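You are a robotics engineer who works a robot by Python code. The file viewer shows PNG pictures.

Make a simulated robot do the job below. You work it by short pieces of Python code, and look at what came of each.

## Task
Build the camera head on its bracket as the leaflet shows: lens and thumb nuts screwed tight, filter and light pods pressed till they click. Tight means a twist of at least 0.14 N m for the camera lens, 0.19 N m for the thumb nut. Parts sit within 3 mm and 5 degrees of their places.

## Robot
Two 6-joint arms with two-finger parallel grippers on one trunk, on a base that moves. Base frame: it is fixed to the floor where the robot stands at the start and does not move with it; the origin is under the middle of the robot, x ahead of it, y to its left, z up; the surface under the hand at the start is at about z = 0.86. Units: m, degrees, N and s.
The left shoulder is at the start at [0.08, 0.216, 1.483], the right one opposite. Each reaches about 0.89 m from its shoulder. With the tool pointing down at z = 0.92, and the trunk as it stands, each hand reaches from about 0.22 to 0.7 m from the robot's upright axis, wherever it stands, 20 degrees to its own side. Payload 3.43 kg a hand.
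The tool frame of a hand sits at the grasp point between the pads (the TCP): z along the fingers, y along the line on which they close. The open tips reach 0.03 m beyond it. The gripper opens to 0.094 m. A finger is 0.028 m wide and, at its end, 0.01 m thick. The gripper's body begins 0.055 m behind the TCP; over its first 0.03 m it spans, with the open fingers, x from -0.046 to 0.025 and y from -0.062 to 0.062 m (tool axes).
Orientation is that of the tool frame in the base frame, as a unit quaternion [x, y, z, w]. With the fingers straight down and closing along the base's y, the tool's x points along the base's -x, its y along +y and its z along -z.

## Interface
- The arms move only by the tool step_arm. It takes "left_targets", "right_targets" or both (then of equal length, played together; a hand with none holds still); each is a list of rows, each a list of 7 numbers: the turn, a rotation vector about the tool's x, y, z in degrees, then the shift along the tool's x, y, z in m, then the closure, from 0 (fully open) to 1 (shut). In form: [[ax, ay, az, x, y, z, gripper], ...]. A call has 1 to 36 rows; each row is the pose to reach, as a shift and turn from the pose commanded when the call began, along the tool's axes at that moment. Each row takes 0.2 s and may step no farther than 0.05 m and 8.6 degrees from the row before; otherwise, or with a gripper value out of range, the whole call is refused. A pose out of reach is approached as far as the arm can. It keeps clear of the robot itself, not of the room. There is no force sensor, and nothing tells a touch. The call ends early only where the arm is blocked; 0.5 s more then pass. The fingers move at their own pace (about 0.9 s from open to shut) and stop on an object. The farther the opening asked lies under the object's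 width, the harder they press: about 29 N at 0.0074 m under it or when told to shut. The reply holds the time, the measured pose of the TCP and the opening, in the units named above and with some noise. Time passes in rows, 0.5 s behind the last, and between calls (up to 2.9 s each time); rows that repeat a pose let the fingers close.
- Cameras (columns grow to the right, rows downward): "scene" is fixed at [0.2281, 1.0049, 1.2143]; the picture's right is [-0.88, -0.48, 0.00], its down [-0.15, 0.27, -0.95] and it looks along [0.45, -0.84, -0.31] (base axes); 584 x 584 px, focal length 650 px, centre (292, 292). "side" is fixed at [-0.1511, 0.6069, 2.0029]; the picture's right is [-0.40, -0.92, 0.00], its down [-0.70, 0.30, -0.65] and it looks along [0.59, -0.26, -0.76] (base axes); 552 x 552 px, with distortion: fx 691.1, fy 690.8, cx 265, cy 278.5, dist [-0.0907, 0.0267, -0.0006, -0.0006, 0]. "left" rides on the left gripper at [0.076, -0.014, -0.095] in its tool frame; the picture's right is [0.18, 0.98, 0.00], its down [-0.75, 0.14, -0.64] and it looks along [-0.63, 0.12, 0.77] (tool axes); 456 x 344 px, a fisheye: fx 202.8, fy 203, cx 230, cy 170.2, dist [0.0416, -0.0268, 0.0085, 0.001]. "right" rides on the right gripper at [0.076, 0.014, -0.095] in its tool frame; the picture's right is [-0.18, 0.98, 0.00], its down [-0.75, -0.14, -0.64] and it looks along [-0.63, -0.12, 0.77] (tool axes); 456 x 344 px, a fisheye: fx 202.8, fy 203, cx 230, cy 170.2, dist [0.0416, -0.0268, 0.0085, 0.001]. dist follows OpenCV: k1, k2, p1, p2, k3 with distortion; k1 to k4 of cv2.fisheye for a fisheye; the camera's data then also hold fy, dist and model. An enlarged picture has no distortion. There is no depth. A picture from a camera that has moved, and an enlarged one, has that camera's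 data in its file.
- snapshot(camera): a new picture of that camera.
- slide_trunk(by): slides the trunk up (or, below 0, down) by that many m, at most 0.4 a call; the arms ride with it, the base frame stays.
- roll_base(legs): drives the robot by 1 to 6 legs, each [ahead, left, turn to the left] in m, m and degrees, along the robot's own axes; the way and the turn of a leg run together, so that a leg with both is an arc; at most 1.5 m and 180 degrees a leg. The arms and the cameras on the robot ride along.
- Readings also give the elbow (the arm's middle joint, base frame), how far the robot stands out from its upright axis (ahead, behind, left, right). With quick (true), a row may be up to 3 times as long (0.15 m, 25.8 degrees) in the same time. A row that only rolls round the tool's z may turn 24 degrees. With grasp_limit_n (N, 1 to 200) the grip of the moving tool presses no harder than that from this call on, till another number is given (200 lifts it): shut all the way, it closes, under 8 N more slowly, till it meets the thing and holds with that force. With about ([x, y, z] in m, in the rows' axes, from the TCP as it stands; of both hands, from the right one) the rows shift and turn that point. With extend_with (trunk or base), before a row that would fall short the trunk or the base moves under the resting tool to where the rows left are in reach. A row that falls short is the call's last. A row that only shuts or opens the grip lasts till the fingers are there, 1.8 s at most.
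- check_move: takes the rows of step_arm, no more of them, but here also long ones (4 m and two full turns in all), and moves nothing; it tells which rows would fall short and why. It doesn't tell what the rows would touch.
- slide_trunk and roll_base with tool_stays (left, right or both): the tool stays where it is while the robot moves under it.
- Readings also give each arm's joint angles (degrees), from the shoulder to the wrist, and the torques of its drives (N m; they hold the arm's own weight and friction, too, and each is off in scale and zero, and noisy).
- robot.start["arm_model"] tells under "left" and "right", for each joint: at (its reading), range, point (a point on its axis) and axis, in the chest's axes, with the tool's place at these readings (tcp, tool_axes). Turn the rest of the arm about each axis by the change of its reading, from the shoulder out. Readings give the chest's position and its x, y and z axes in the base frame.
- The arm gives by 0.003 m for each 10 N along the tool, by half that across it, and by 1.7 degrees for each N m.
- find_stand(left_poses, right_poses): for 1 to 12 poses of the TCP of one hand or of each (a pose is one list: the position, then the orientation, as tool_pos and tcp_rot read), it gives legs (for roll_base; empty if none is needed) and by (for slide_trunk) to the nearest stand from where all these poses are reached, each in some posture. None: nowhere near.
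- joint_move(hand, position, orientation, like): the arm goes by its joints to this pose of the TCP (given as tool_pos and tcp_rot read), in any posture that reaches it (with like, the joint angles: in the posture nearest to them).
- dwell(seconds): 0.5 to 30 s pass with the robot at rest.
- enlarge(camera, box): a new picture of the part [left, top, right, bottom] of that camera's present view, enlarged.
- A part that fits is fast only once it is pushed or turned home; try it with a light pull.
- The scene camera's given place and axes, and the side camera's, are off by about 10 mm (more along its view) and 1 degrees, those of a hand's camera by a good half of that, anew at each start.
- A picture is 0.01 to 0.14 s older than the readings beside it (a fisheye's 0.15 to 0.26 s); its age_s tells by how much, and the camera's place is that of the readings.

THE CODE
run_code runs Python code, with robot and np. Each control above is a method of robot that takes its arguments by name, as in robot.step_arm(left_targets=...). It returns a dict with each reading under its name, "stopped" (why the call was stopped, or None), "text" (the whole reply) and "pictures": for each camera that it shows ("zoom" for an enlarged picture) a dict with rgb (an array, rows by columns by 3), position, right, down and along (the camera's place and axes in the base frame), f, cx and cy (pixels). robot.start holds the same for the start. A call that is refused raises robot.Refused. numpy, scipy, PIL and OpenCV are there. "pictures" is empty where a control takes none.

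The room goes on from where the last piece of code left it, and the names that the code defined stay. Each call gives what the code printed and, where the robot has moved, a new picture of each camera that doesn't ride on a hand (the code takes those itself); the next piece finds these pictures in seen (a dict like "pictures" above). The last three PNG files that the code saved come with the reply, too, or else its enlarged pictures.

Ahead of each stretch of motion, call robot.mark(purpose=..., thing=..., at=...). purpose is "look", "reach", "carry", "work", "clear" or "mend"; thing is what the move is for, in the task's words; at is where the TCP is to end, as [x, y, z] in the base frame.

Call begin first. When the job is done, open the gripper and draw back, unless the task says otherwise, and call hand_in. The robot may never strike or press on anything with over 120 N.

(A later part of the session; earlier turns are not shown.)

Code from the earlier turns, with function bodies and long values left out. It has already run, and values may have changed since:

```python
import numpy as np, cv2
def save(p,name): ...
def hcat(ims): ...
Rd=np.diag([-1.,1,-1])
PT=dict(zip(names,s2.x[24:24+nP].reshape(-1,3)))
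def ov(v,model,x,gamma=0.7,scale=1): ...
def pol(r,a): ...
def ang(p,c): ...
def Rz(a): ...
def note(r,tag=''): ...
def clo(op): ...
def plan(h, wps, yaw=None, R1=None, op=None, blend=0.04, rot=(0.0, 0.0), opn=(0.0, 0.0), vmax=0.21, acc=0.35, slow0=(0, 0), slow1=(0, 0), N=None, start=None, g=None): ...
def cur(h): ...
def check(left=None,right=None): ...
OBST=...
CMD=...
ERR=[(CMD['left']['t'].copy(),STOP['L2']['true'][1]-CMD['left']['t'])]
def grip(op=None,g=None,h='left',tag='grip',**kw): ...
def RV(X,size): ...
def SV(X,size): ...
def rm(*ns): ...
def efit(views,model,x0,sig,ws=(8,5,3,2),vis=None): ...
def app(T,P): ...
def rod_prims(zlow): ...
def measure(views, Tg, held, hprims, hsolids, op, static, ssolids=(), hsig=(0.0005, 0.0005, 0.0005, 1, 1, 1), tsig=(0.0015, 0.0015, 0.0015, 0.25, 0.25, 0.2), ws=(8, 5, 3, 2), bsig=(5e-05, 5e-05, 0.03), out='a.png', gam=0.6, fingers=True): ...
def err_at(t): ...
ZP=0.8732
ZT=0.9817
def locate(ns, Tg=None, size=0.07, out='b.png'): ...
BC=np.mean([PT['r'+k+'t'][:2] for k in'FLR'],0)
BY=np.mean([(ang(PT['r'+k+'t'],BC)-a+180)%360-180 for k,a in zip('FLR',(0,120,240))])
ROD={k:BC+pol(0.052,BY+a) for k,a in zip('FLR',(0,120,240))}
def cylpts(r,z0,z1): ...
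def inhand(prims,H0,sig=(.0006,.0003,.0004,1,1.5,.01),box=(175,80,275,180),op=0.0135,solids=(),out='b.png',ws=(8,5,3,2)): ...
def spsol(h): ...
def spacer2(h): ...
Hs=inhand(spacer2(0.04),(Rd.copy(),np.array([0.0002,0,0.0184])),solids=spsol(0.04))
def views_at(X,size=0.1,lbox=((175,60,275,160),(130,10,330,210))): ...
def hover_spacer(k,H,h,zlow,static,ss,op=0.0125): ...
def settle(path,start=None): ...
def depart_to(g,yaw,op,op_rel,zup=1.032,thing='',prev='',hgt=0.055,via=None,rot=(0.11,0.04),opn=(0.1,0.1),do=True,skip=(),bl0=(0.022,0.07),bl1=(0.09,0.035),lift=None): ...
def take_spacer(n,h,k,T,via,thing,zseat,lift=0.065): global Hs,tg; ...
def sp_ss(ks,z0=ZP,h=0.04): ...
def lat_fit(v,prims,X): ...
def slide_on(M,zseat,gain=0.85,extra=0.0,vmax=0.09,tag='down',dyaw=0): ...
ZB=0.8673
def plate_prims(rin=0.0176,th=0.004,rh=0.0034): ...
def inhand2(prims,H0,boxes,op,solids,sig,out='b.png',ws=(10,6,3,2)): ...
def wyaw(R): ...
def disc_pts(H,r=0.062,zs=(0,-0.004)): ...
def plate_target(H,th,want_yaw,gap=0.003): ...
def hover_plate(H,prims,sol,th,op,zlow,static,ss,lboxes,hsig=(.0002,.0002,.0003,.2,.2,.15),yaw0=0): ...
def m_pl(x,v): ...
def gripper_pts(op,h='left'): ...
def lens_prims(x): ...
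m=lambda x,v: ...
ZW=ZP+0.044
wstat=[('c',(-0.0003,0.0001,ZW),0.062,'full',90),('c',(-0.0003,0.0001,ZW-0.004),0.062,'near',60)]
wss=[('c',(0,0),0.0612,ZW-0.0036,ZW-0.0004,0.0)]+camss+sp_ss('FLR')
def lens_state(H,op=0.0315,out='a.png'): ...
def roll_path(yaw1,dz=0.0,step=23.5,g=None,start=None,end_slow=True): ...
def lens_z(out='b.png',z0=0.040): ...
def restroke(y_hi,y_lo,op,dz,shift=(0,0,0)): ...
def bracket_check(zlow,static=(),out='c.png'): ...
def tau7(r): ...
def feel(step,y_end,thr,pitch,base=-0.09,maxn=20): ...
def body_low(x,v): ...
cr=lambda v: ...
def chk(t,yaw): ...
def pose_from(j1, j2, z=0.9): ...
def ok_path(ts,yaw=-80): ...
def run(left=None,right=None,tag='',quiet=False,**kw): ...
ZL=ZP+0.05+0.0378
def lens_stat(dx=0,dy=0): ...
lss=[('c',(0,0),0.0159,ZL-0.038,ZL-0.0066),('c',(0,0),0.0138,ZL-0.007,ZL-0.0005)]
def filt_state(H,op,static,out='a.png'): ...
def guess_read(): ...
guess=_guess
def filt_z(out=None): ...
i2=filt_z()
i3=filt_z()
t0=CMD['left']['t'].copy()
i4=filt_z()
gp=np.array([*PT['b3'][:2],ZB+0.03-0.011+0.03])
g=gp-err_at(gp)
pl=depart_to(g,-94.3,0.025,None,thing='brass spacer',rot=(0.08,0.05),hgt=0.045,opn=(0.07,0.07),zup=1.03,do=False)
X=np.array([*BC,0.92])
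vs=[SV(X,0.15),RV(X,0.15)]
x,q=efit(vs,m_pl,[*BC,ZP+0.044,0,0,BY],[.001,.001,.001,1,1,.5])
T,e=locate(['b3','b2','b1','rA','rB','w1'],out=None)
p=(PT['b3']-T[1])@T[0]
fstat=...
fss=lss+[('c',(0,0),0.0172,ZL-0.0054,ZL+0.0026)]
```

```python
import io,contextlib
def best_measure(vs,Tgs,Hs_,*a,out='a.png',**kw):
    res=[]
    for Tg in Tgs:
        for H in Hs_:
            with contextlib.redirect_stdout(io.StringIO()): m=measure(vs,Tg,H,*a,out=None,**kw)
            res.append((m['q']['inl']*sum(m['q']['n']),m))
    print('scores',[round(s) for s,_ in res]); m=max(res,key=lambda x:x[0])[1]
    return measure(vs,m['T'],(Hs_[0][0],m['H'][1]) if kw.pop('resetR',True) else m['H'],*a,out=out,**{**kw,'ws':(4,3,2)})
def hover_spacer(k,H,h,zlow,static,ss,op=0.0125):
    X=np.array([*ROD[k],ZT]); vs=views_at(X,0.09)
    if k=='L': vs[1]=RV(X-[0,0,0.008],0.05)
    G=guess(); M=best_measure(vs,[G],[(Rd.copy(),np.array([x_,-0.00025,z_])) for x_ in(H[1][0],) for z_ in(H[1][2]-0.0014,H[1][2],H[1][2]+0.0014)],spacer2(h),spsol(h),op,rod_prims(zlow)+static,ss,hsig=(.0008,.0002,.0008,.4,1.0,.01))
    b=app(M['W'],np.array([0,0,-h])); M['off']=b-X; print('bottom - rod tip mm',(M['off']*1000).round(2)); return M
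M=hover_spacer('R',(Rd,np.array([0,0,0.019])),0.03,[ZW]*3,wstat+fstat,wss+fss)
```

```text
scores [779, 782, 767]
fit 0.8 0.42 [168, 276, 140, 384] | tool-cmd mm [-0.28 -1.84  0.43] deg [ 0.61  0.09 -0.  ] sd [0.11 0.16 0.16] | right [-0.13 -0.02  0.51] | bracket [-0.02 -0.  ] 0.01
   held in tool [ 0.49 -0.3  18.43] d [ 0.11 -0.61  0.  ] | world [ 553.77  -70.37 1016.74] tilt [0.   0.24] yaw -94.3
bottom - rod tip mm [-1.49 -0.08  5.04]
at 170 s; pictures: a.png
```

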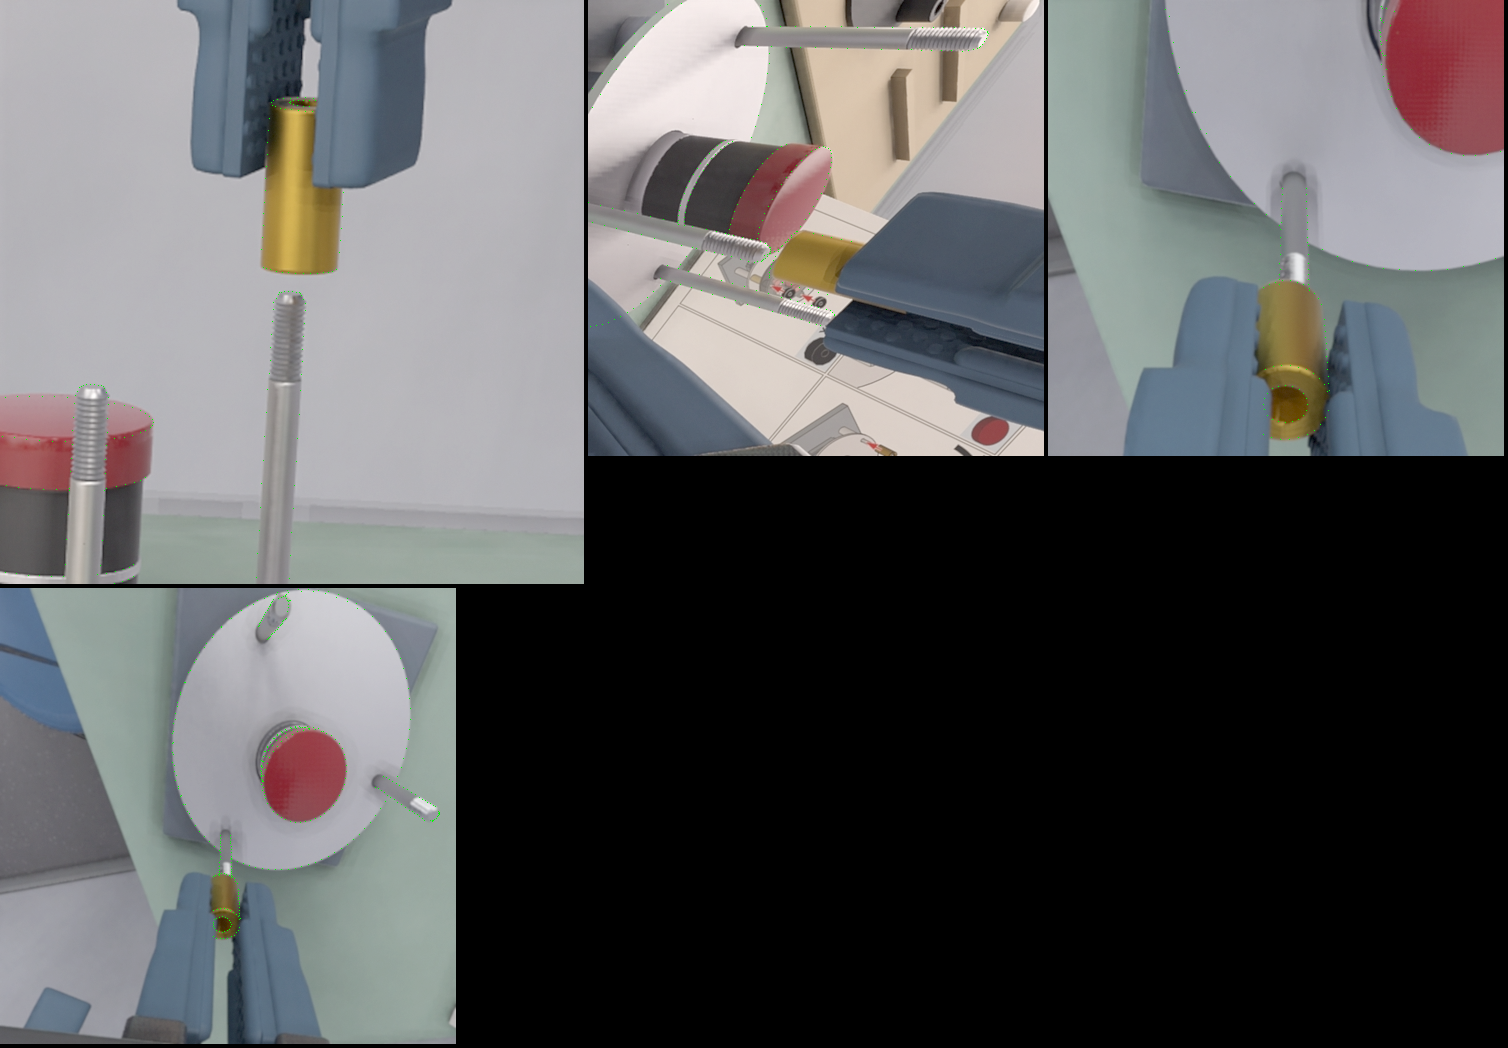

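```python
r=note(robot.dwell(seconds=0.5),'dwell'); print((np.array(r['left_tool_pos'])-CMD['left']['t'])*1000,r['left_joint angles'],r['left_joint torques'])
M=hover_spacer('R',M['H'],0.03,[ZW]*3,wstat+fstat,wss+fss)
```

```text
[-0.54349644 -0.26538414  1.06088448] [-46.3, 24.0, 0.0, 82.1, 0.1, -106.0, -33.4] [-0.86, 14.63, -0.39, 10.5, -0.07, 0.03, -0.08]
scores [796, 805, 804]
fit 0.82 0.41 [168, 280, 138, 388] | tool-cmd mm [ 0.18 -1.89 -0.31] deg [0.61 0.05 0.02] sd [0.11 0.15 0.15] | right [-0.15  0.04  0.52] | bracket [-0.03 -0.  ] 0.01
   held in tool [ 0.88 -0.43 17.76] d [ 0.3  -0.94  0.  ] | world [ 554.15  -70.03 1016.67] tilt [-0.3   0.41] yaw -94.28
bottom - rod tip mm [-1.21  0.1   4.97]
at 170 s; pictures: scene, side, a.png
```

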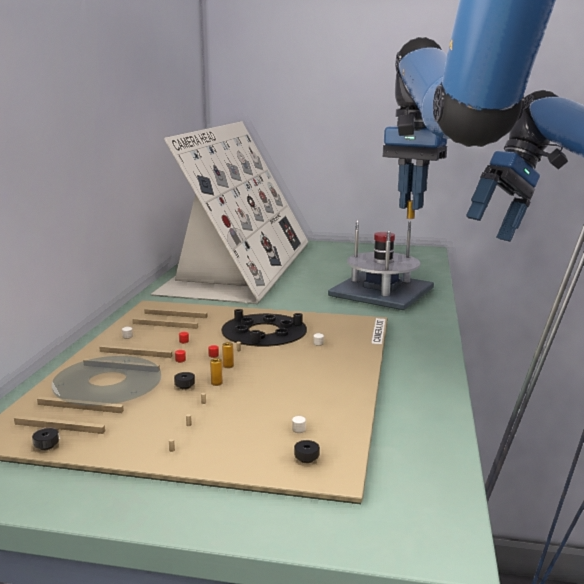

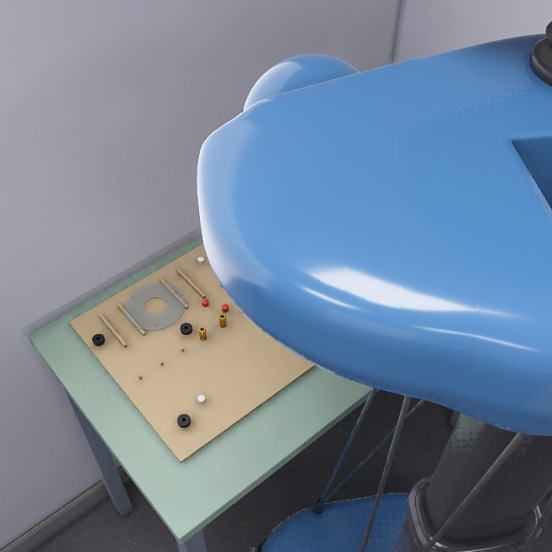

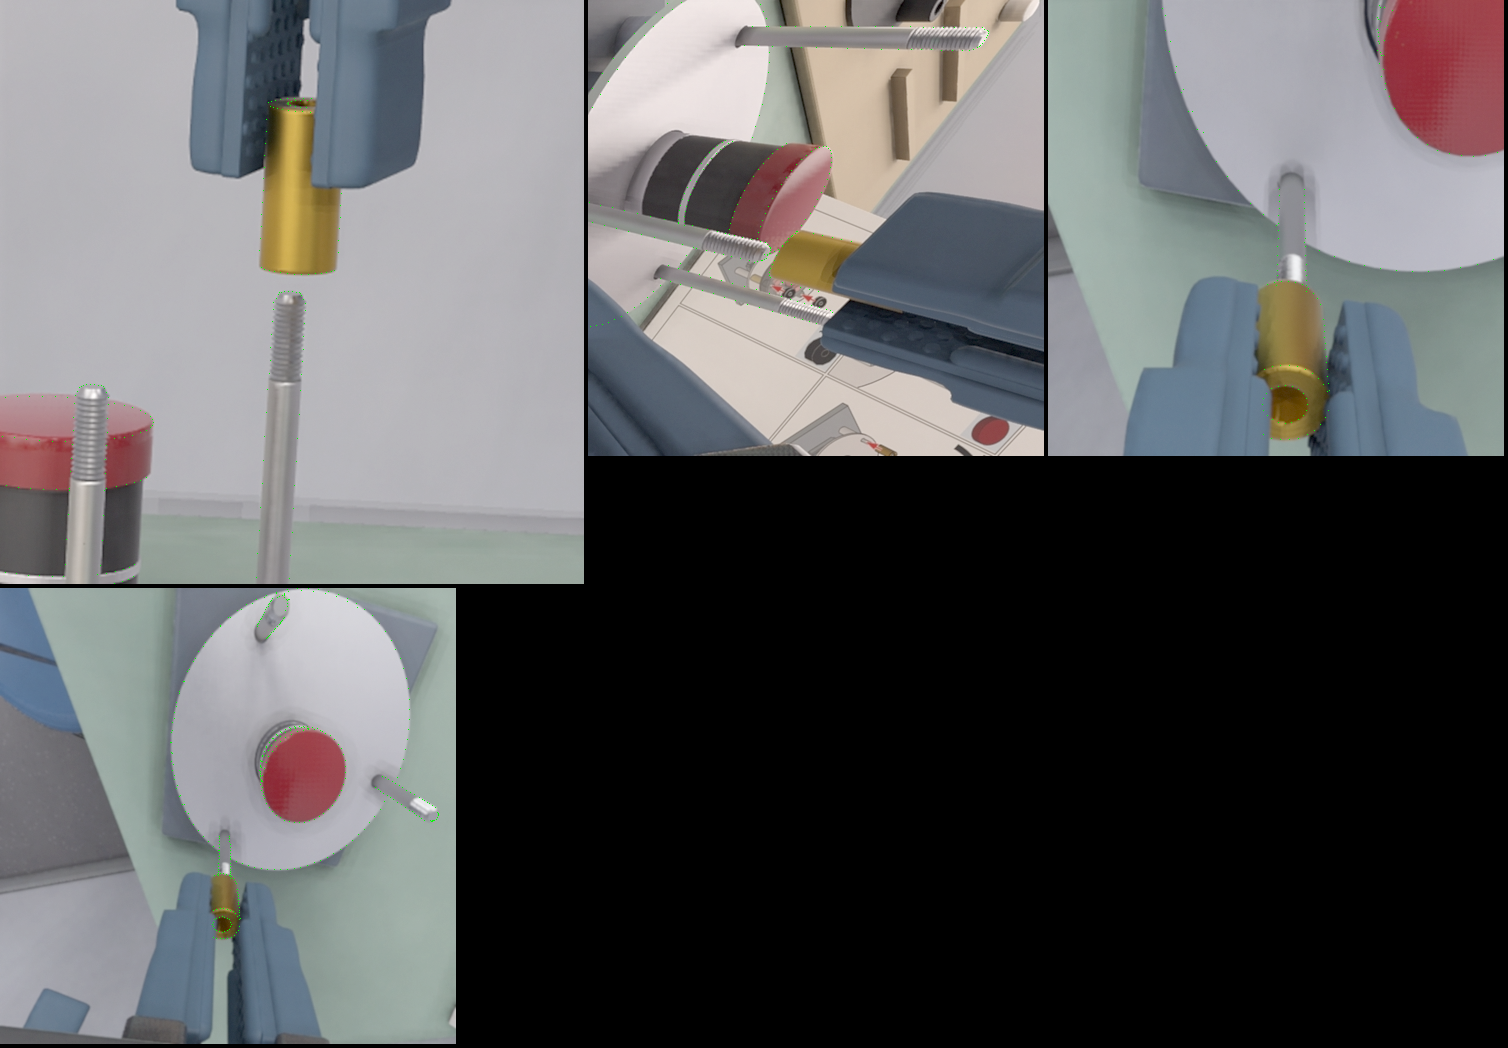

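```python
r=slide_on(M,ZW,gain=0.65)
def seated(k,H,h,z0,zlow,static,ss):
    vs=views_at(np.array([*ROD[k],z0+h*0.7]),0.1)[:3]
    M=measure(vs,guess(),H,spacer2(h),spsol(h),0.0125,rod_prims(zlow)+static,ss,hsig=(.0004,.0003,.0006,.7,1.5,.01))
    b=app(M['W'],np.array([0,0,-h]))-[*ROD[k],z0]; print('bottom',(b*1000).round(2)); return b
b=seated('R',M['H'],0.03,ZW,[ZW,ZW,ZW+0.03],wstat+fstat,wss+fss)
```

```text
[down] left t=172.7 n=10 cmd [ 0.5551 -0.0693  0.9653] -94.3 read-cmd mm [ 1.4 -1.8 -1. ] deg [ 0.    0.   -0.07] open 0.0122 q [-46.2, 23.6, 0.0, 70.2, 0.1, -93.8, -33.6] tau [-0.34, 15.01, -0.47, 11.0, -0.15, 0.14, -0.09] trunk [-0.836, 0.004]
fit 0.8 0.44 [228, 111, 94] | tool-cmd mm [ 1.19 -2.54  0.18] deg [ 0.18  0.13 -0.15] sd [0.13 0.16 0.3 ] | right [-0.01 -0.01  0.28] | bracket [-0.01 -0.02] 0.01
   held in tool [ 0.71 -0.33 18.08] d [0.23 1.   0.  ] | world [556.01 -71.05 947.36] tilt [0.29 0.65] yaw -94.44
bottom [ 0.53 -0.61  0.17]
at 173 s; pictures: scene, side, a.png
```

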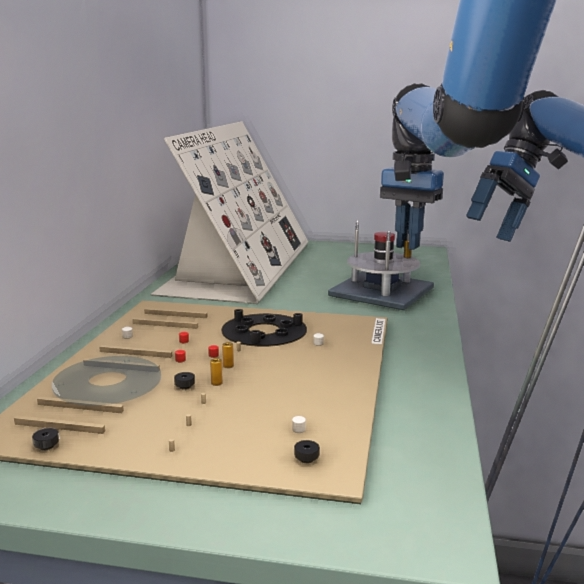

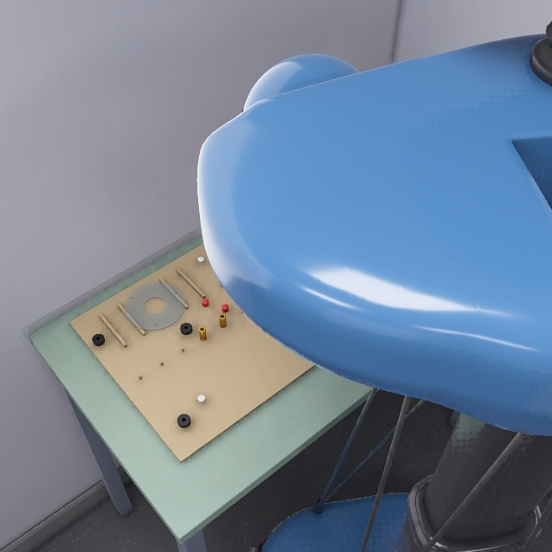

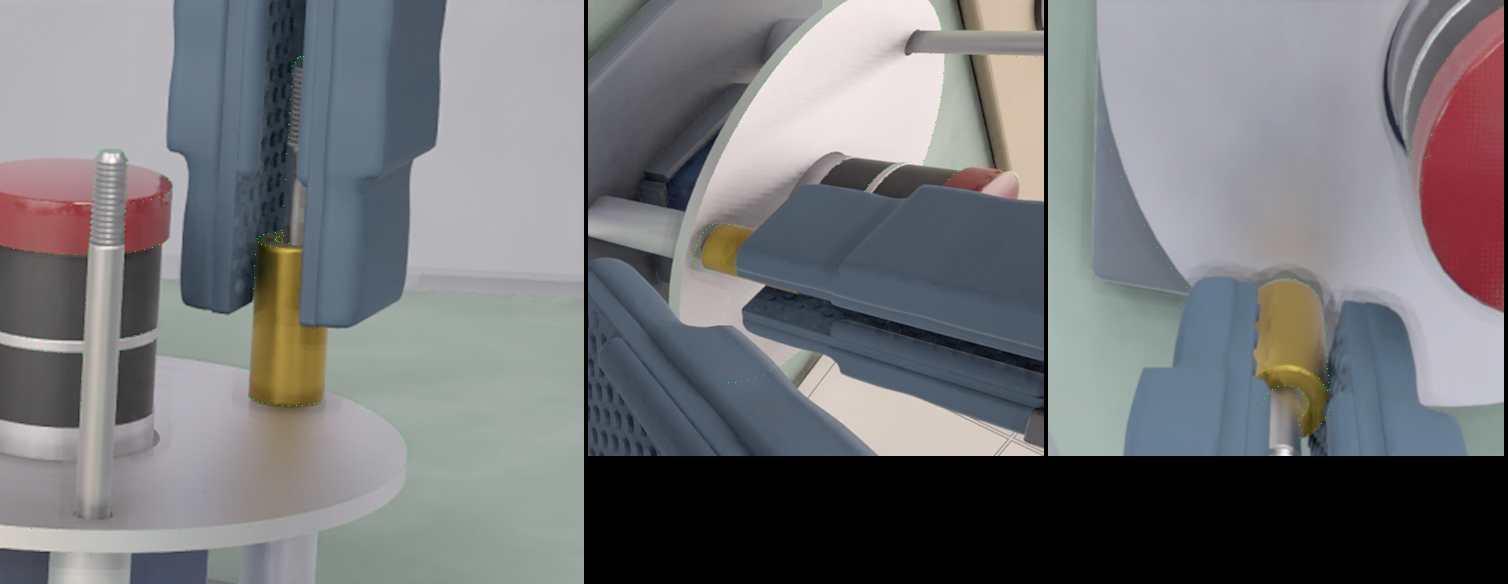

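```python
ERR[-1]=(ERR[-1][0],np.array([0.0003,-0.0008,0.0005]))
ERR.append((CMD['left']['t'].copy(),np.array([0.0011,-0.0018,0.0003])))
OBST['bR']=(*ROD['R'],0.007,ZW+0.03)
def fetch_spacer(n,h,k,via,thing,prev,zseat):
    gp=np.array([*PT[n][:2],ZB+h-0.011+0.03]); g=gp-err_at(gp)
    depart_to(g,-94.3,0.025,0.025,thing=thing,prev=prev,hgt=0.045,zup=1.036)
    H=inhand(spacer2(h),(Rd.copy(),np.array([0,0,0.0192])),sig=(.001,.001,.0008,.1,.1,.01),op=0.025,solids=spsol(h),ws=(10,6,3,2),out='c.png')
    assert abs(H[1][0])<0.0025 and abs(H[1][1])<0.002
    R=CMD['left']['R']; T=(R,PT[n]-R@np.array([H[1][0],0,0.0189]))
    return take_spacer(n,h,k,T,via,thing,zseat,lift=0.055)
r=fetch_spacer('b2',0.03,'F',None,'brass spacer','brass spacer',ZW)
M=hover_spacer('F',Hs,0.03,[ZW,ZW,ZW+0.03],wstat+fstat,wss+fss+sp_ss('R',ZW,0.03))
```

```text
19 [('hand:b2', np.float64(5.4), 15), ('hand:bR', np.float64(5.5), 0), ('hand:rodL', np.float64(6.7), 6), ('hand:rC', np.float64(7.8), 18), ('hand:rodR', np.float64(9.5), 0)] j4 min 72 j6 min -108.3 j7 -95..-33
[to brass spacer] left t=177.6 n=19 cmd [0.6487 0.3677 0.9158] -94.3 read-cmd mm [ 0.1 -1.2  0.3] deg [ 0.    0.   -0.07] open 0.0254 q [15.0, -3.1, 0.0, 96.3, 0.0, -93.2, -94.7] tau [-0.9, 7.56, -0.36, 10.47, -0.11, 0.14, -0.03] trunk [-0.836, 0.004]
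in hand [ 0.66  0.01 19.76] [-0.   -0.02  0.  ] 0.94 0.29 [85]
in hand [ 0.92 -0.28 19.1 ] [ 0.06 -0.37  0.  ] 0.85 0.44 [59]
17 [('held:rodF', np.float64(2.0), 16), ('hand:rC', np.float64(13.5), 0), ('hand:rodF', np.float64(21.5), 16), ('held:rC', np.float64(24.7), 1), ('hand:b1', np.float64(25.0), 0)] j4 min 78 j6 min -108.2 j7 -95..-43
[b2 hover] left t=181.9 n=17 cmd [ 0.6359 -0.0308  1.0328] -94.3 read-cmd mm [ 0.5 -0.8  0.5] deg [ 0.    0.   -0.07] open 0.0122 q [-36.1, 26.4, 0.0, 77.9, 0.1, -104.3, -43.6] tau [-0.36, 15.03, -0.65, 10.55, -0.09, 0.04, -0.11] trunk [-0.836, 0.004]
scores [666, 686, 681]
fit 0.8 0.42 [156, 170, 171, 362] | tool-cmd mm [ 0.79 -1.27 -0.17] deg [ 0.54  0.29 -0.33] sd [0.11 0.17 0.15] | right [0.1  0.19 0.43] | bracket [-0.02  0.  ] 0.01
   held in tool [ 0.91 -0.45 18.92] d [ 0.36 -0.58  0.  ] | world [ 636.19  -30.99 1013.76] tilt [-0.01  0.69] yaw -94.62
bottom - rod tip mm [-0.47  0.24  2.07]
at 182 s; pictures: scene, side, c.png, b.png, a.png
```

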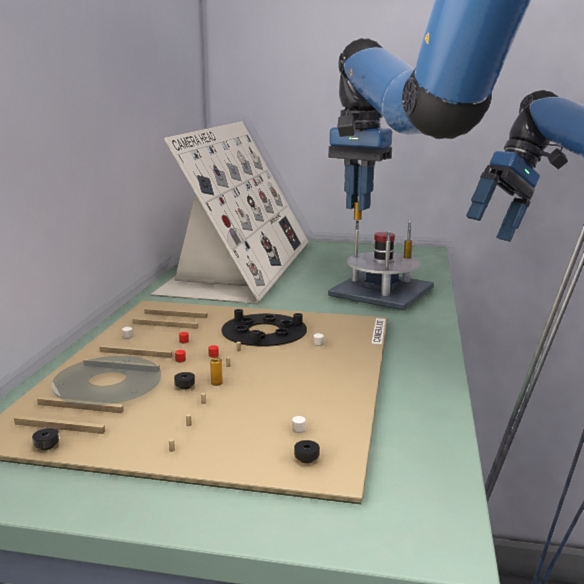

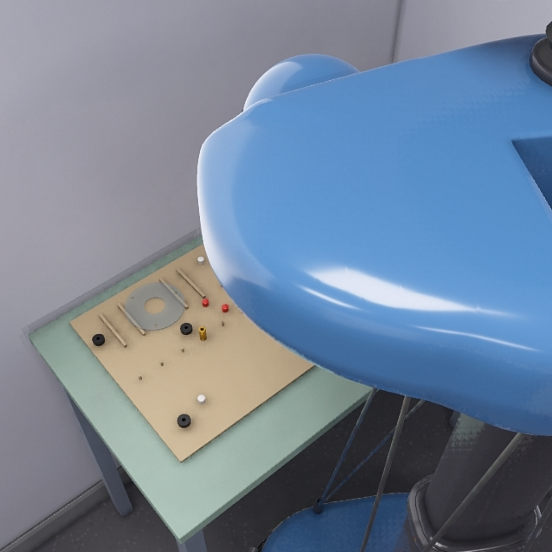

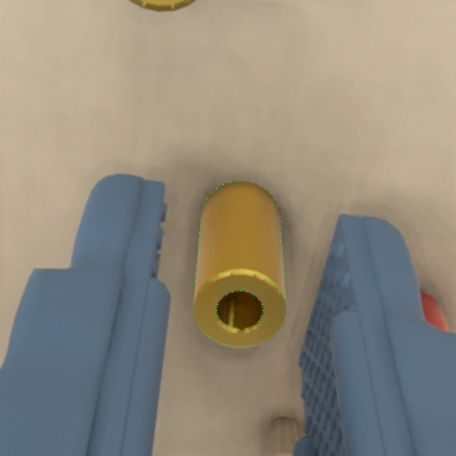

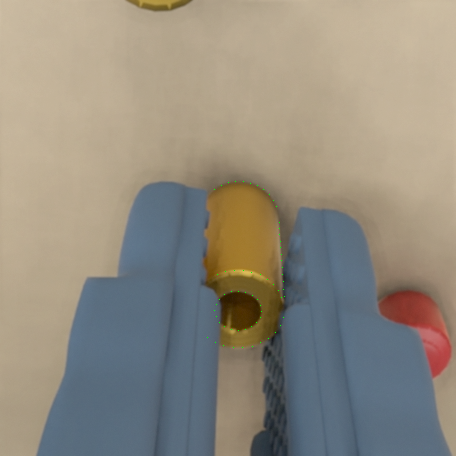

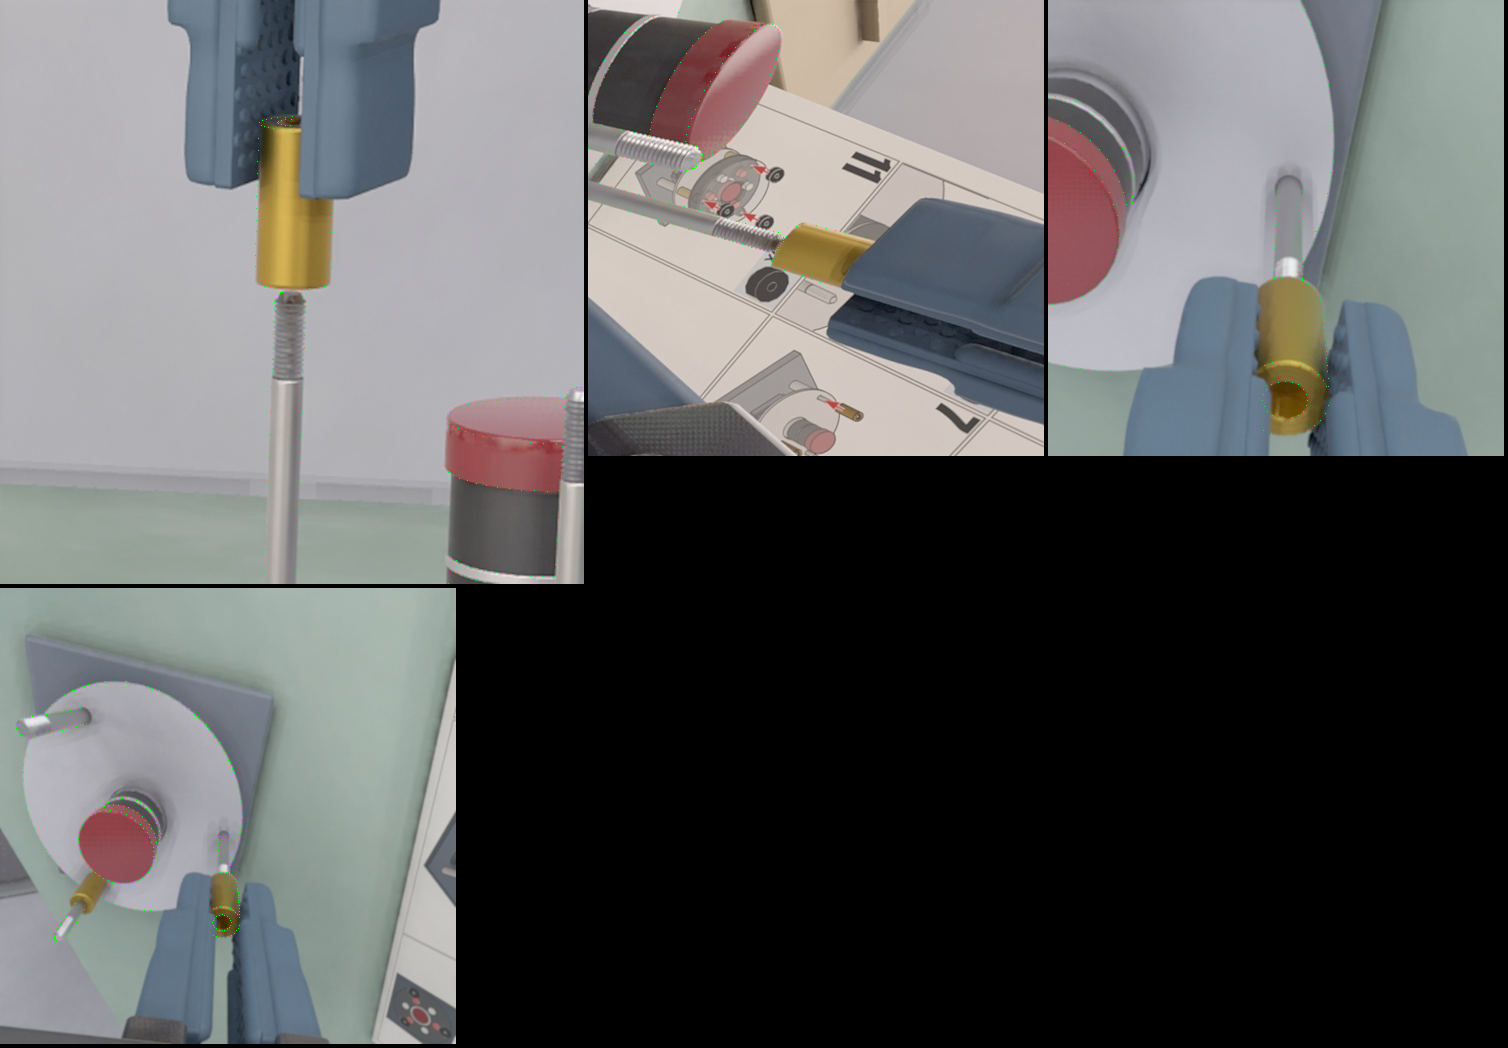

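```python
ERR.append((CMD['left']['t'].copy(),M['e']))
r=slide_on(M,ZW,gain=0.7)
b=seated('F',M['H'],0.03,ZW,[ZW+0.03,ZW,ZW+0.03],wstat+fstat,wss+fss+sp_ss('R',ZW,0.03))
assert abs(b[2])<0.002
import shutil; shutil.copy('a.png','d.png')
OBST['bF']=(*ROD['F'],0.007,ZW+0.03)
r=fetch_spacer('b1',0.03,'L',None,'brass spacer','brass spacer',ZW)
M=hover_spacer('L',Hs,0.03,[ZW+0.03,ZW,ZW+0.03],wstat+fstat,wss+fss+sp_ss('RF',ZW,0.03))
```

```text
[down] left t=184.2 n=10 cmd [ 0.6362 -0.031   0.9663] -94.3 read-cmd mm [-1.7 -2.2  1.6] deg [ 0.    0.   -0.07] open 0.0122 q [-36.0, 26.0, 0.0, 66.6, 0.1, -92.6, -43.7] tau [-0.67, 14.92, -0.44, 10.63, -0.1, 0.05, -0.06] trunk [-0.836, 0.004]
fit 0.79 0.38 [185, 147, 80] | tool-cmd mm [ 0.49 -0.51  1.26] deg [ 0.02  0.01 -0.04] sd [0.13 0.23 0.25] | right [-0.05  0.07  0.51] | bracket [-0.01 -0.03] 0.0
   held in tool [ 0.9  -0.36 19.26] d [-0.37  0.37 -0.  ] | world [636.39 -30.59 948.27] tilt [-0.2   0.01] yaw -94.34
bottom [0.09 0.54 1.07]
19 [('hand:nM', np.float64(4.0), 18), ('hand:b1', np.float64(5.1), 15), ('hand:lens', np.float64(5.5), 0), ('hand:bF', np.float64(5.5), 0), ('hand:rodF', np.float64(9.4), 2)] j4 min 68 j6 min -107.9 j7 -103..-44
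[to brass spacer] left t=189.1 n=19 cmd [0.6349 0.4152 0.9159] -94.3 read-cmd mm [-0.3 -0.8 -0.4] deg [ 0.    0.   -0.07] open 0.0249 q [23.6, -4.7, 0.0, 97.9, 0.0, -93.2, -103.3] tau [-0.59, 6.17, -0.52, 10.51, -0.1, 0.17, -0.09] trunk [-0.836, 0.004]
in hand [-0.   -0.34 19.39] [-0.   -0.03 -0.  ] 0.94 0.26 [85]
in hand [-0.03 -0.24 18.89] [ 0.09 -0.47  0.  ] 0.88 0.43 [56]
17 [('held:rodL', np.float64(2.1), 16), ('hand:nM', np.float64(6.7), 0), ('held:nM', np.float64(17.5), 0), ('hand:rodL', np.float64(21.2), 16), ('hand:pegb2', np.float64(31.3), 0)] j4 min 98 j6 min -112.1 j7 -103..-40
[b1 hover] left t=193.6 n=17 cmd [0.5612 0.0211 1.0327] -94.3 read-cmd mm [-0.5 -2.2  0.9] deg [ 0.    0.   -0.07] open 0.012 q [-39.5, 12.6, 0.0, 98.5, 0.1, -111.1, -40.3] tau [-0.62, 12.17, -0.44, 9.97, -0.15, 0.17, -0.11] trunk [-0.836, 0.004]
scores [536, 534, 512]
fit 0.79 0.41 [269, 61, 128, 210] | tool-cmd mm [ 0.64 -0.91  1.43] deg [ 0.11  0.06 -0.03] sd [0.13 0.23 0.29] | right [-0.09  0.11  0.01] | bracket [-0.03 -0.01] 0.01
   held in tool [-0.41 -0.29 19.3 ] d [ 0.01 -0.14  0.  ] | world [ 561.46   19.88 1014.84] tilt [-0.03  0.08] yaw -94.33
bottom - rod tip mm [-0.47  0.34  3.14]
at 194 s; pictures: scene, side, c.png, b.png, a.png
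```

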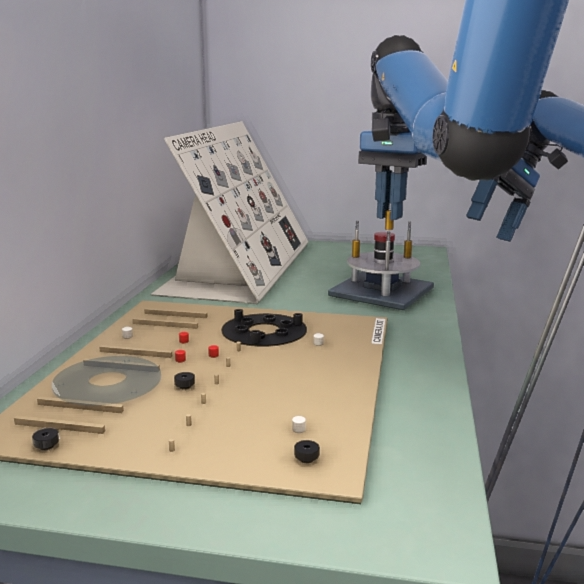

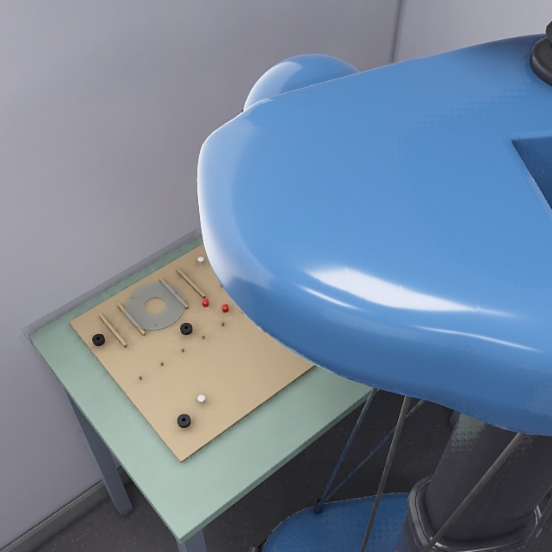

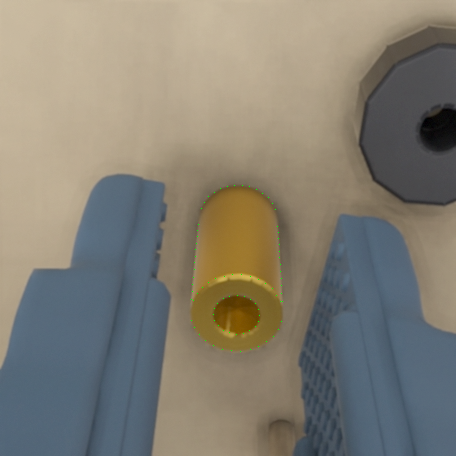

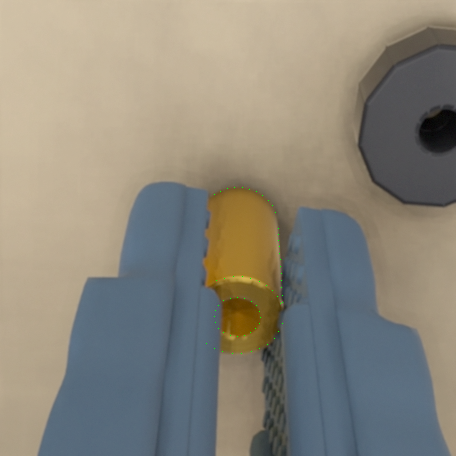

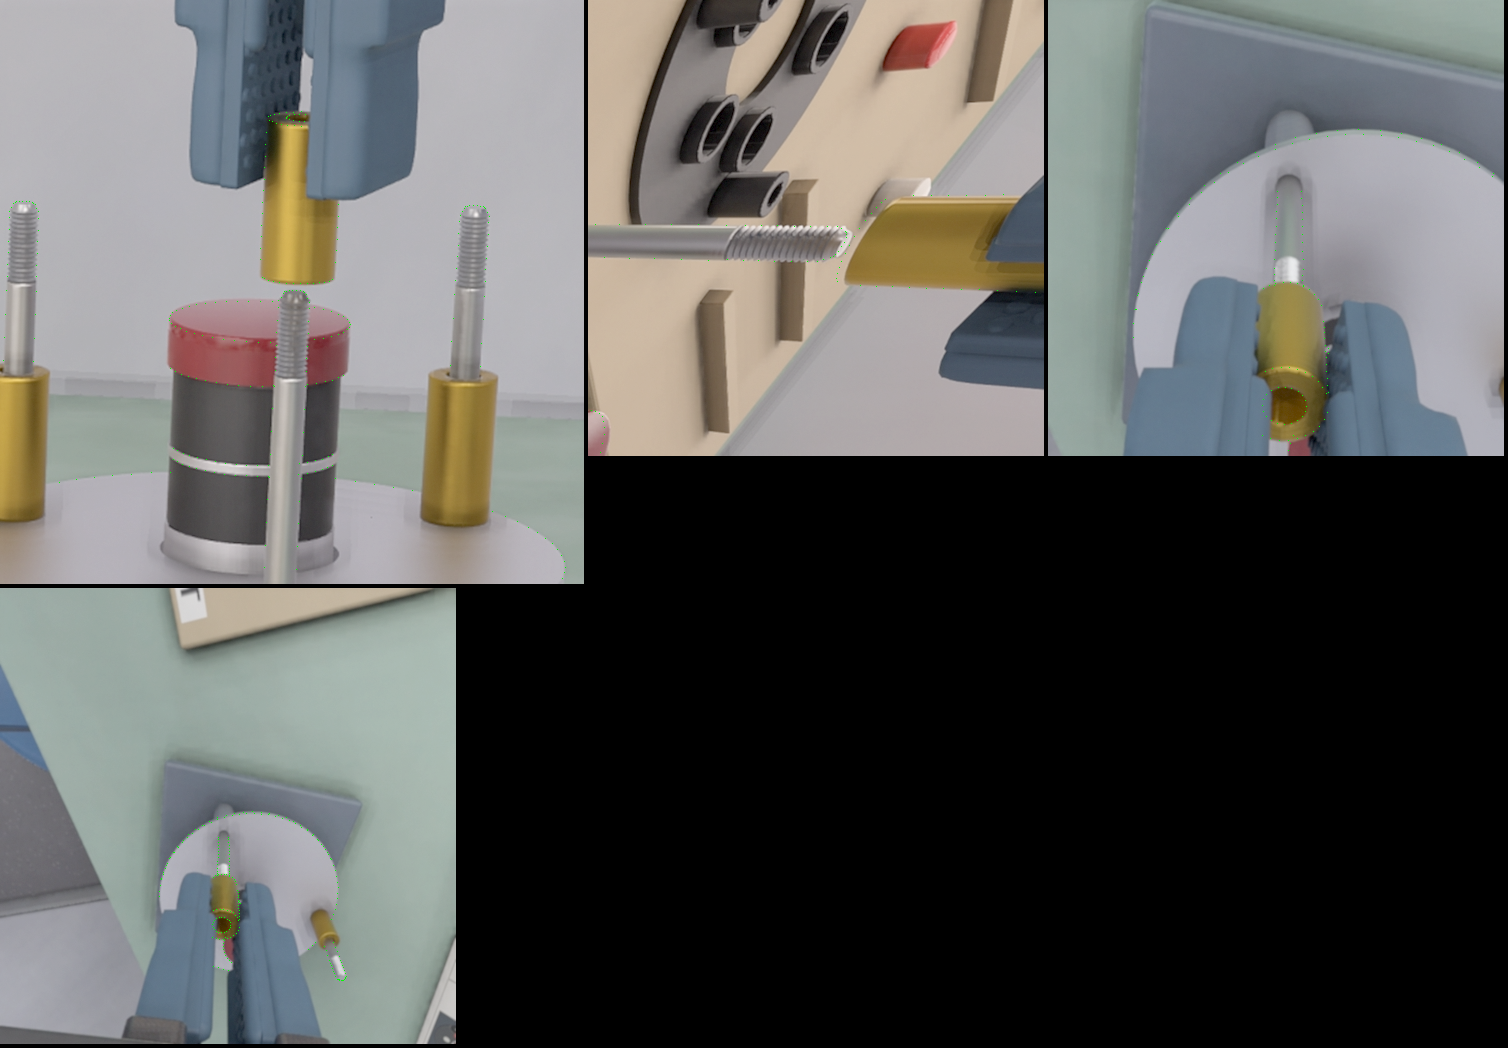

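```python
ERR.append((CMD['left']['t'].copy(),M['e']))
r=slide_on(M,ZW,gain=0.7)
b=seated('L',M['H'],0.03,ZW,[ZW+0.03]*3,wstat+fstat,wss+fss+sp_ss('RF',ZW,0.03))
assert abs(b[2])<0.002
OBST['bL']=(*ROD['L'],0.007,ZW+0.03)
RC=np.mean([PT[n] for n in('v1','v2','v3')],0); RY=np.mean([(ang(PT[n],RC)-a+180)%360-180 for n,a in(('v1',0),('v3',120),('v2',240))]); print(RC,RY)
rm('sockets')
for k in range(6): OBST['so%d'%k]=(*(RC[:2]+pol(0.034,RY+60*k)),0.0094,ZB+0.008)
gp=np.array([*RC[:2],ZB+0.003+0.0005+0.03]); g=gp-err_at(gp)
r=depart_to(g,RY-60,0.088,0.025,thing='black ring',prev='brass spacer',hgt=0.05,zup=1.034,rot=(0.075,0.04),opn=(0.075,0.06),skip=('ring',))
def ring_prims():
    pr=[('c',(0,0,0),0.062,'full',90),('c',(0,0,-0.003),0.062,'near',60),('c',(0,0,0),0.022,'full',48)]
    for k in range(3):
        p=pol(0.052,120*k); pr+=[('c',(*p,0.015),0.0034,'full',20),('c',(*p,0.015),0.0069,'full',28),('s',p,0.007,0.002,0.013,6)]
    for k in range(6):
        p=pol(0.034,60*k); pr+=[('c',(*p,0.005),0.0094,'full',24),('c',(*p,0.005),0.0073,'full',24)]
    return pr
rsol=[('c',(0,0),0.0612,-0.0027,-0.0004,0.0227)]+[('c',pol(0.052,120*k),0.0063,0,0.0145) for k in range(3)]+[('c',pol(0.034,60*k),0.0089,0,0.0045,0.0078) for k in range(6)]
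Hr0=(Rd@Rz(60),np.array([0,0,0.0308])); RB=((120,40,330,210),(185,45,275,135))
Hr=inhand2(ring_prims(),Hr0,RB,r['left_opening'],rsol,(.001,.001,.001,.3,.3,.5))
save(SV(np.array([*RC[:2],0.88]),0.14),'c.png')
```

```text
[down] left t=195.8 n=10 cmd [0.5615 0.0209 0.9651] -94.3 read-cmd mm [ 0.1 -1.3  0.4] deg [ 0.    0.   -0.07] open 0.012 q [-39.4, 11.0, 0.0, 88.4, 0.1, -99.5, -40.4] tau [-1.22, 10.68, -0.58, 9.21, -0.16, 0.34, -0.04] trunk [-0.836, 0.004]
fit 0.75 0.43 [174, 146, 84] | tool-cmd mm [ 0.82 -0.94  1.45] deg [-0.03  0.03 -0.1 ] sd [0.15 0.26 0.37] | right [0.18 0.11 0.43] | bracket [ 0.02 -0.02] 0.0
   held in tool [-0.24 -0.31 19.44] d [-0.01  0.   -0.  ] | world [561.97  19.74 947.08] tilt [-0.17  0.05] yaw -94.4
bottom [ 0.05  0.12 -0.12]
[0.66968497 0.23721965 0.88546284] -13.54214953884149
15 [('hand:bL', np.float64(5.0), 0), ('hand:so3', np.float64(5.3), 12), ('hand:so1', np.float64(5.3), 12), ('hand:v2', np.float64(5.4), 11), ('hand:v1', np.float64(5.5), 11)] j4 min 85 j6 min -109.4 j7 -54..-40
[to black ring] left t=199.7 n=15 cmd [0.6695 0.238  0.9001] -73.5 read-cmd mm [-0.8 -1.3  1.6] deg [-0.23 -0.11 -0.2 ] open 0.0879 q [-4.9, 3.8, 0.0, 85.8, 0.1, -89.4, -54.2] tau [-0.88, 9.05, -0.37, 9.08, -0.01, 0.02, -0.06] trunk [-0.836, 0.004]
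in hand [-0.17 -0.48 31.66] [ 0.18 -0.05 -0.16] 0.83 0.41 [551, 180] sd [0.03 0.03 0.08 0.1  0.1  0.05]
at 200 s; pictures: scene, side, a.png, b.png, c.png
```

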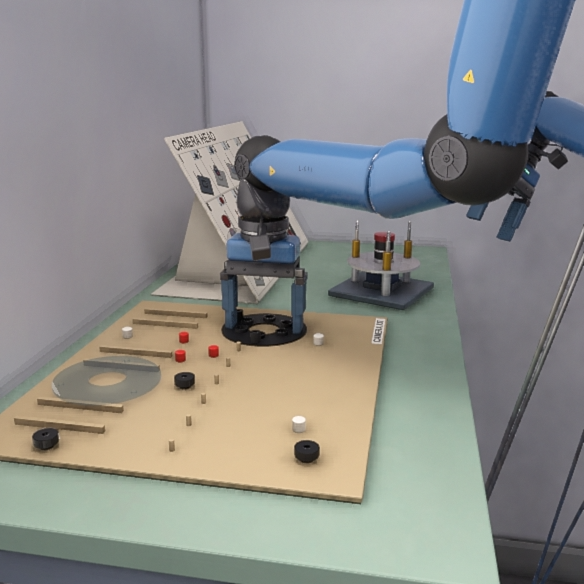

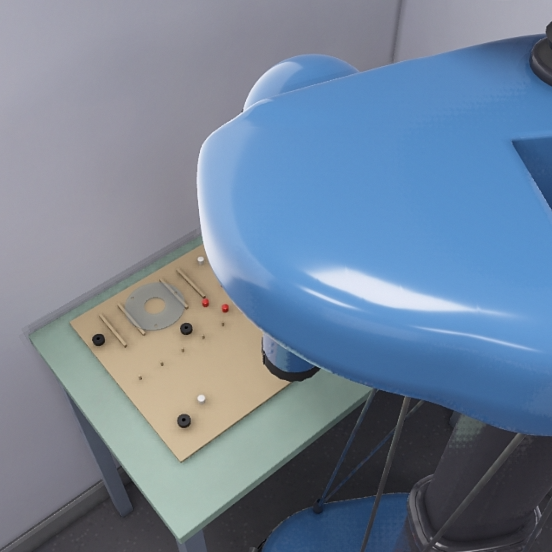

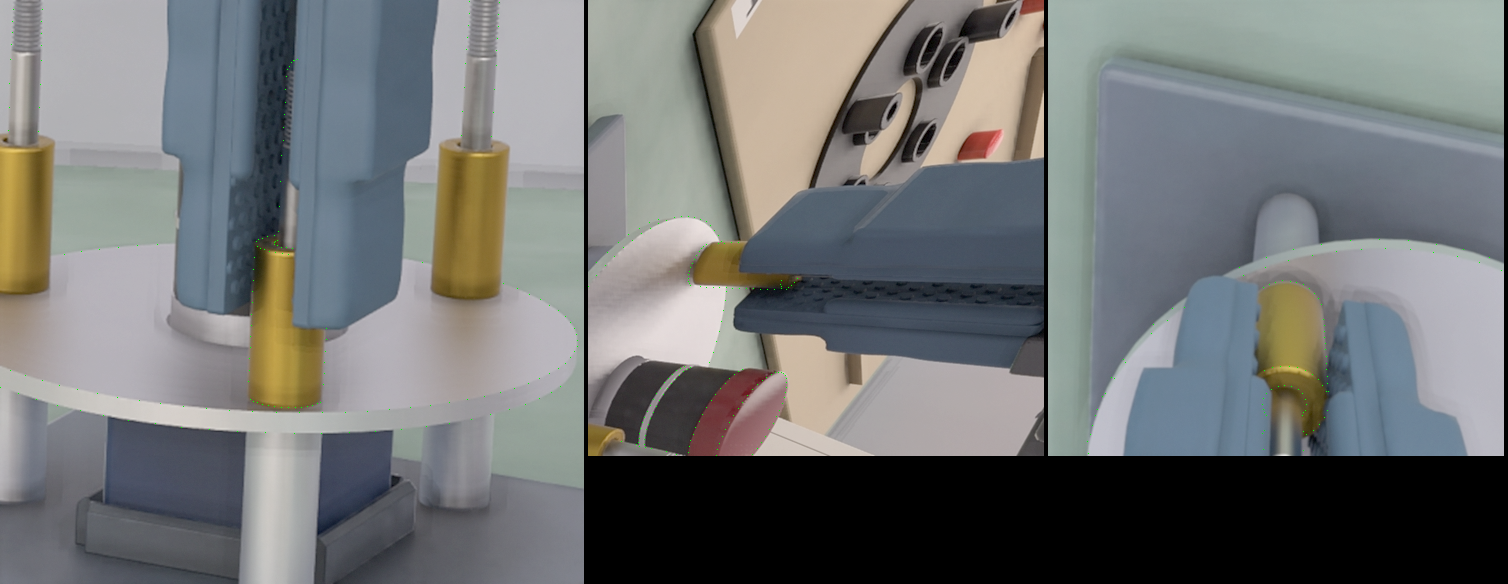

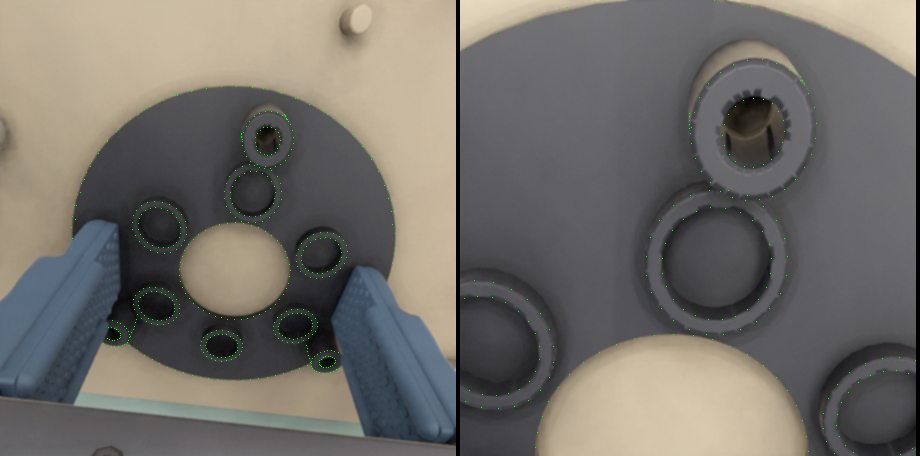

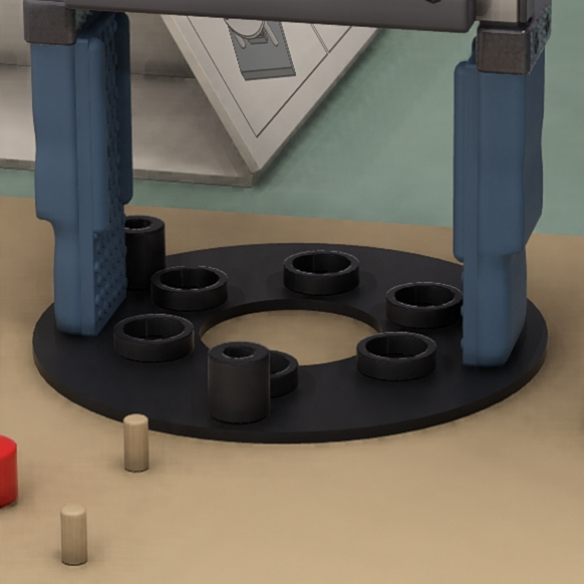

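```python
R,t,y,g0=cur('left'); t1=t+[0,0,-0.0006]
r=run([(R,t1,y,clo(0.083)),(R,t1,y,1.0)],tag='grip ring')
Hr=inhand2(ring_prims(),Hr,RB,r['left_opening'],rsol,(.001,.001,.001,.5,.5,.7))
save(SV(np.array([*RC[:2],0.88]),0.14),'c.png')
```

```text
[grip ring] left t=201.5 n=2 cmd [0.6695 0.238  0.8995] -73.5 read-cmd mm [-0.8 -1.5  2.1] deg [0.   0.   0.12] open 0.0744 q [-4.9, 3.9, 0.0, 85.6, 0.1, -89.6, -53.8] tau [-0.56, 8.5, -0.42, 8.45, 0.22, -0.3, -0.18] trunk [-0.836, 0.004]
in hand [ 0.38 -0.26 30.69] [-0.06 -0.2   0.16] 0.83 0.41 [496, 177] sd [0.03 0.03 0.08 0.12 0.1  0.05]
at 202 s; pictures: scene, side, b.png, c.png
```

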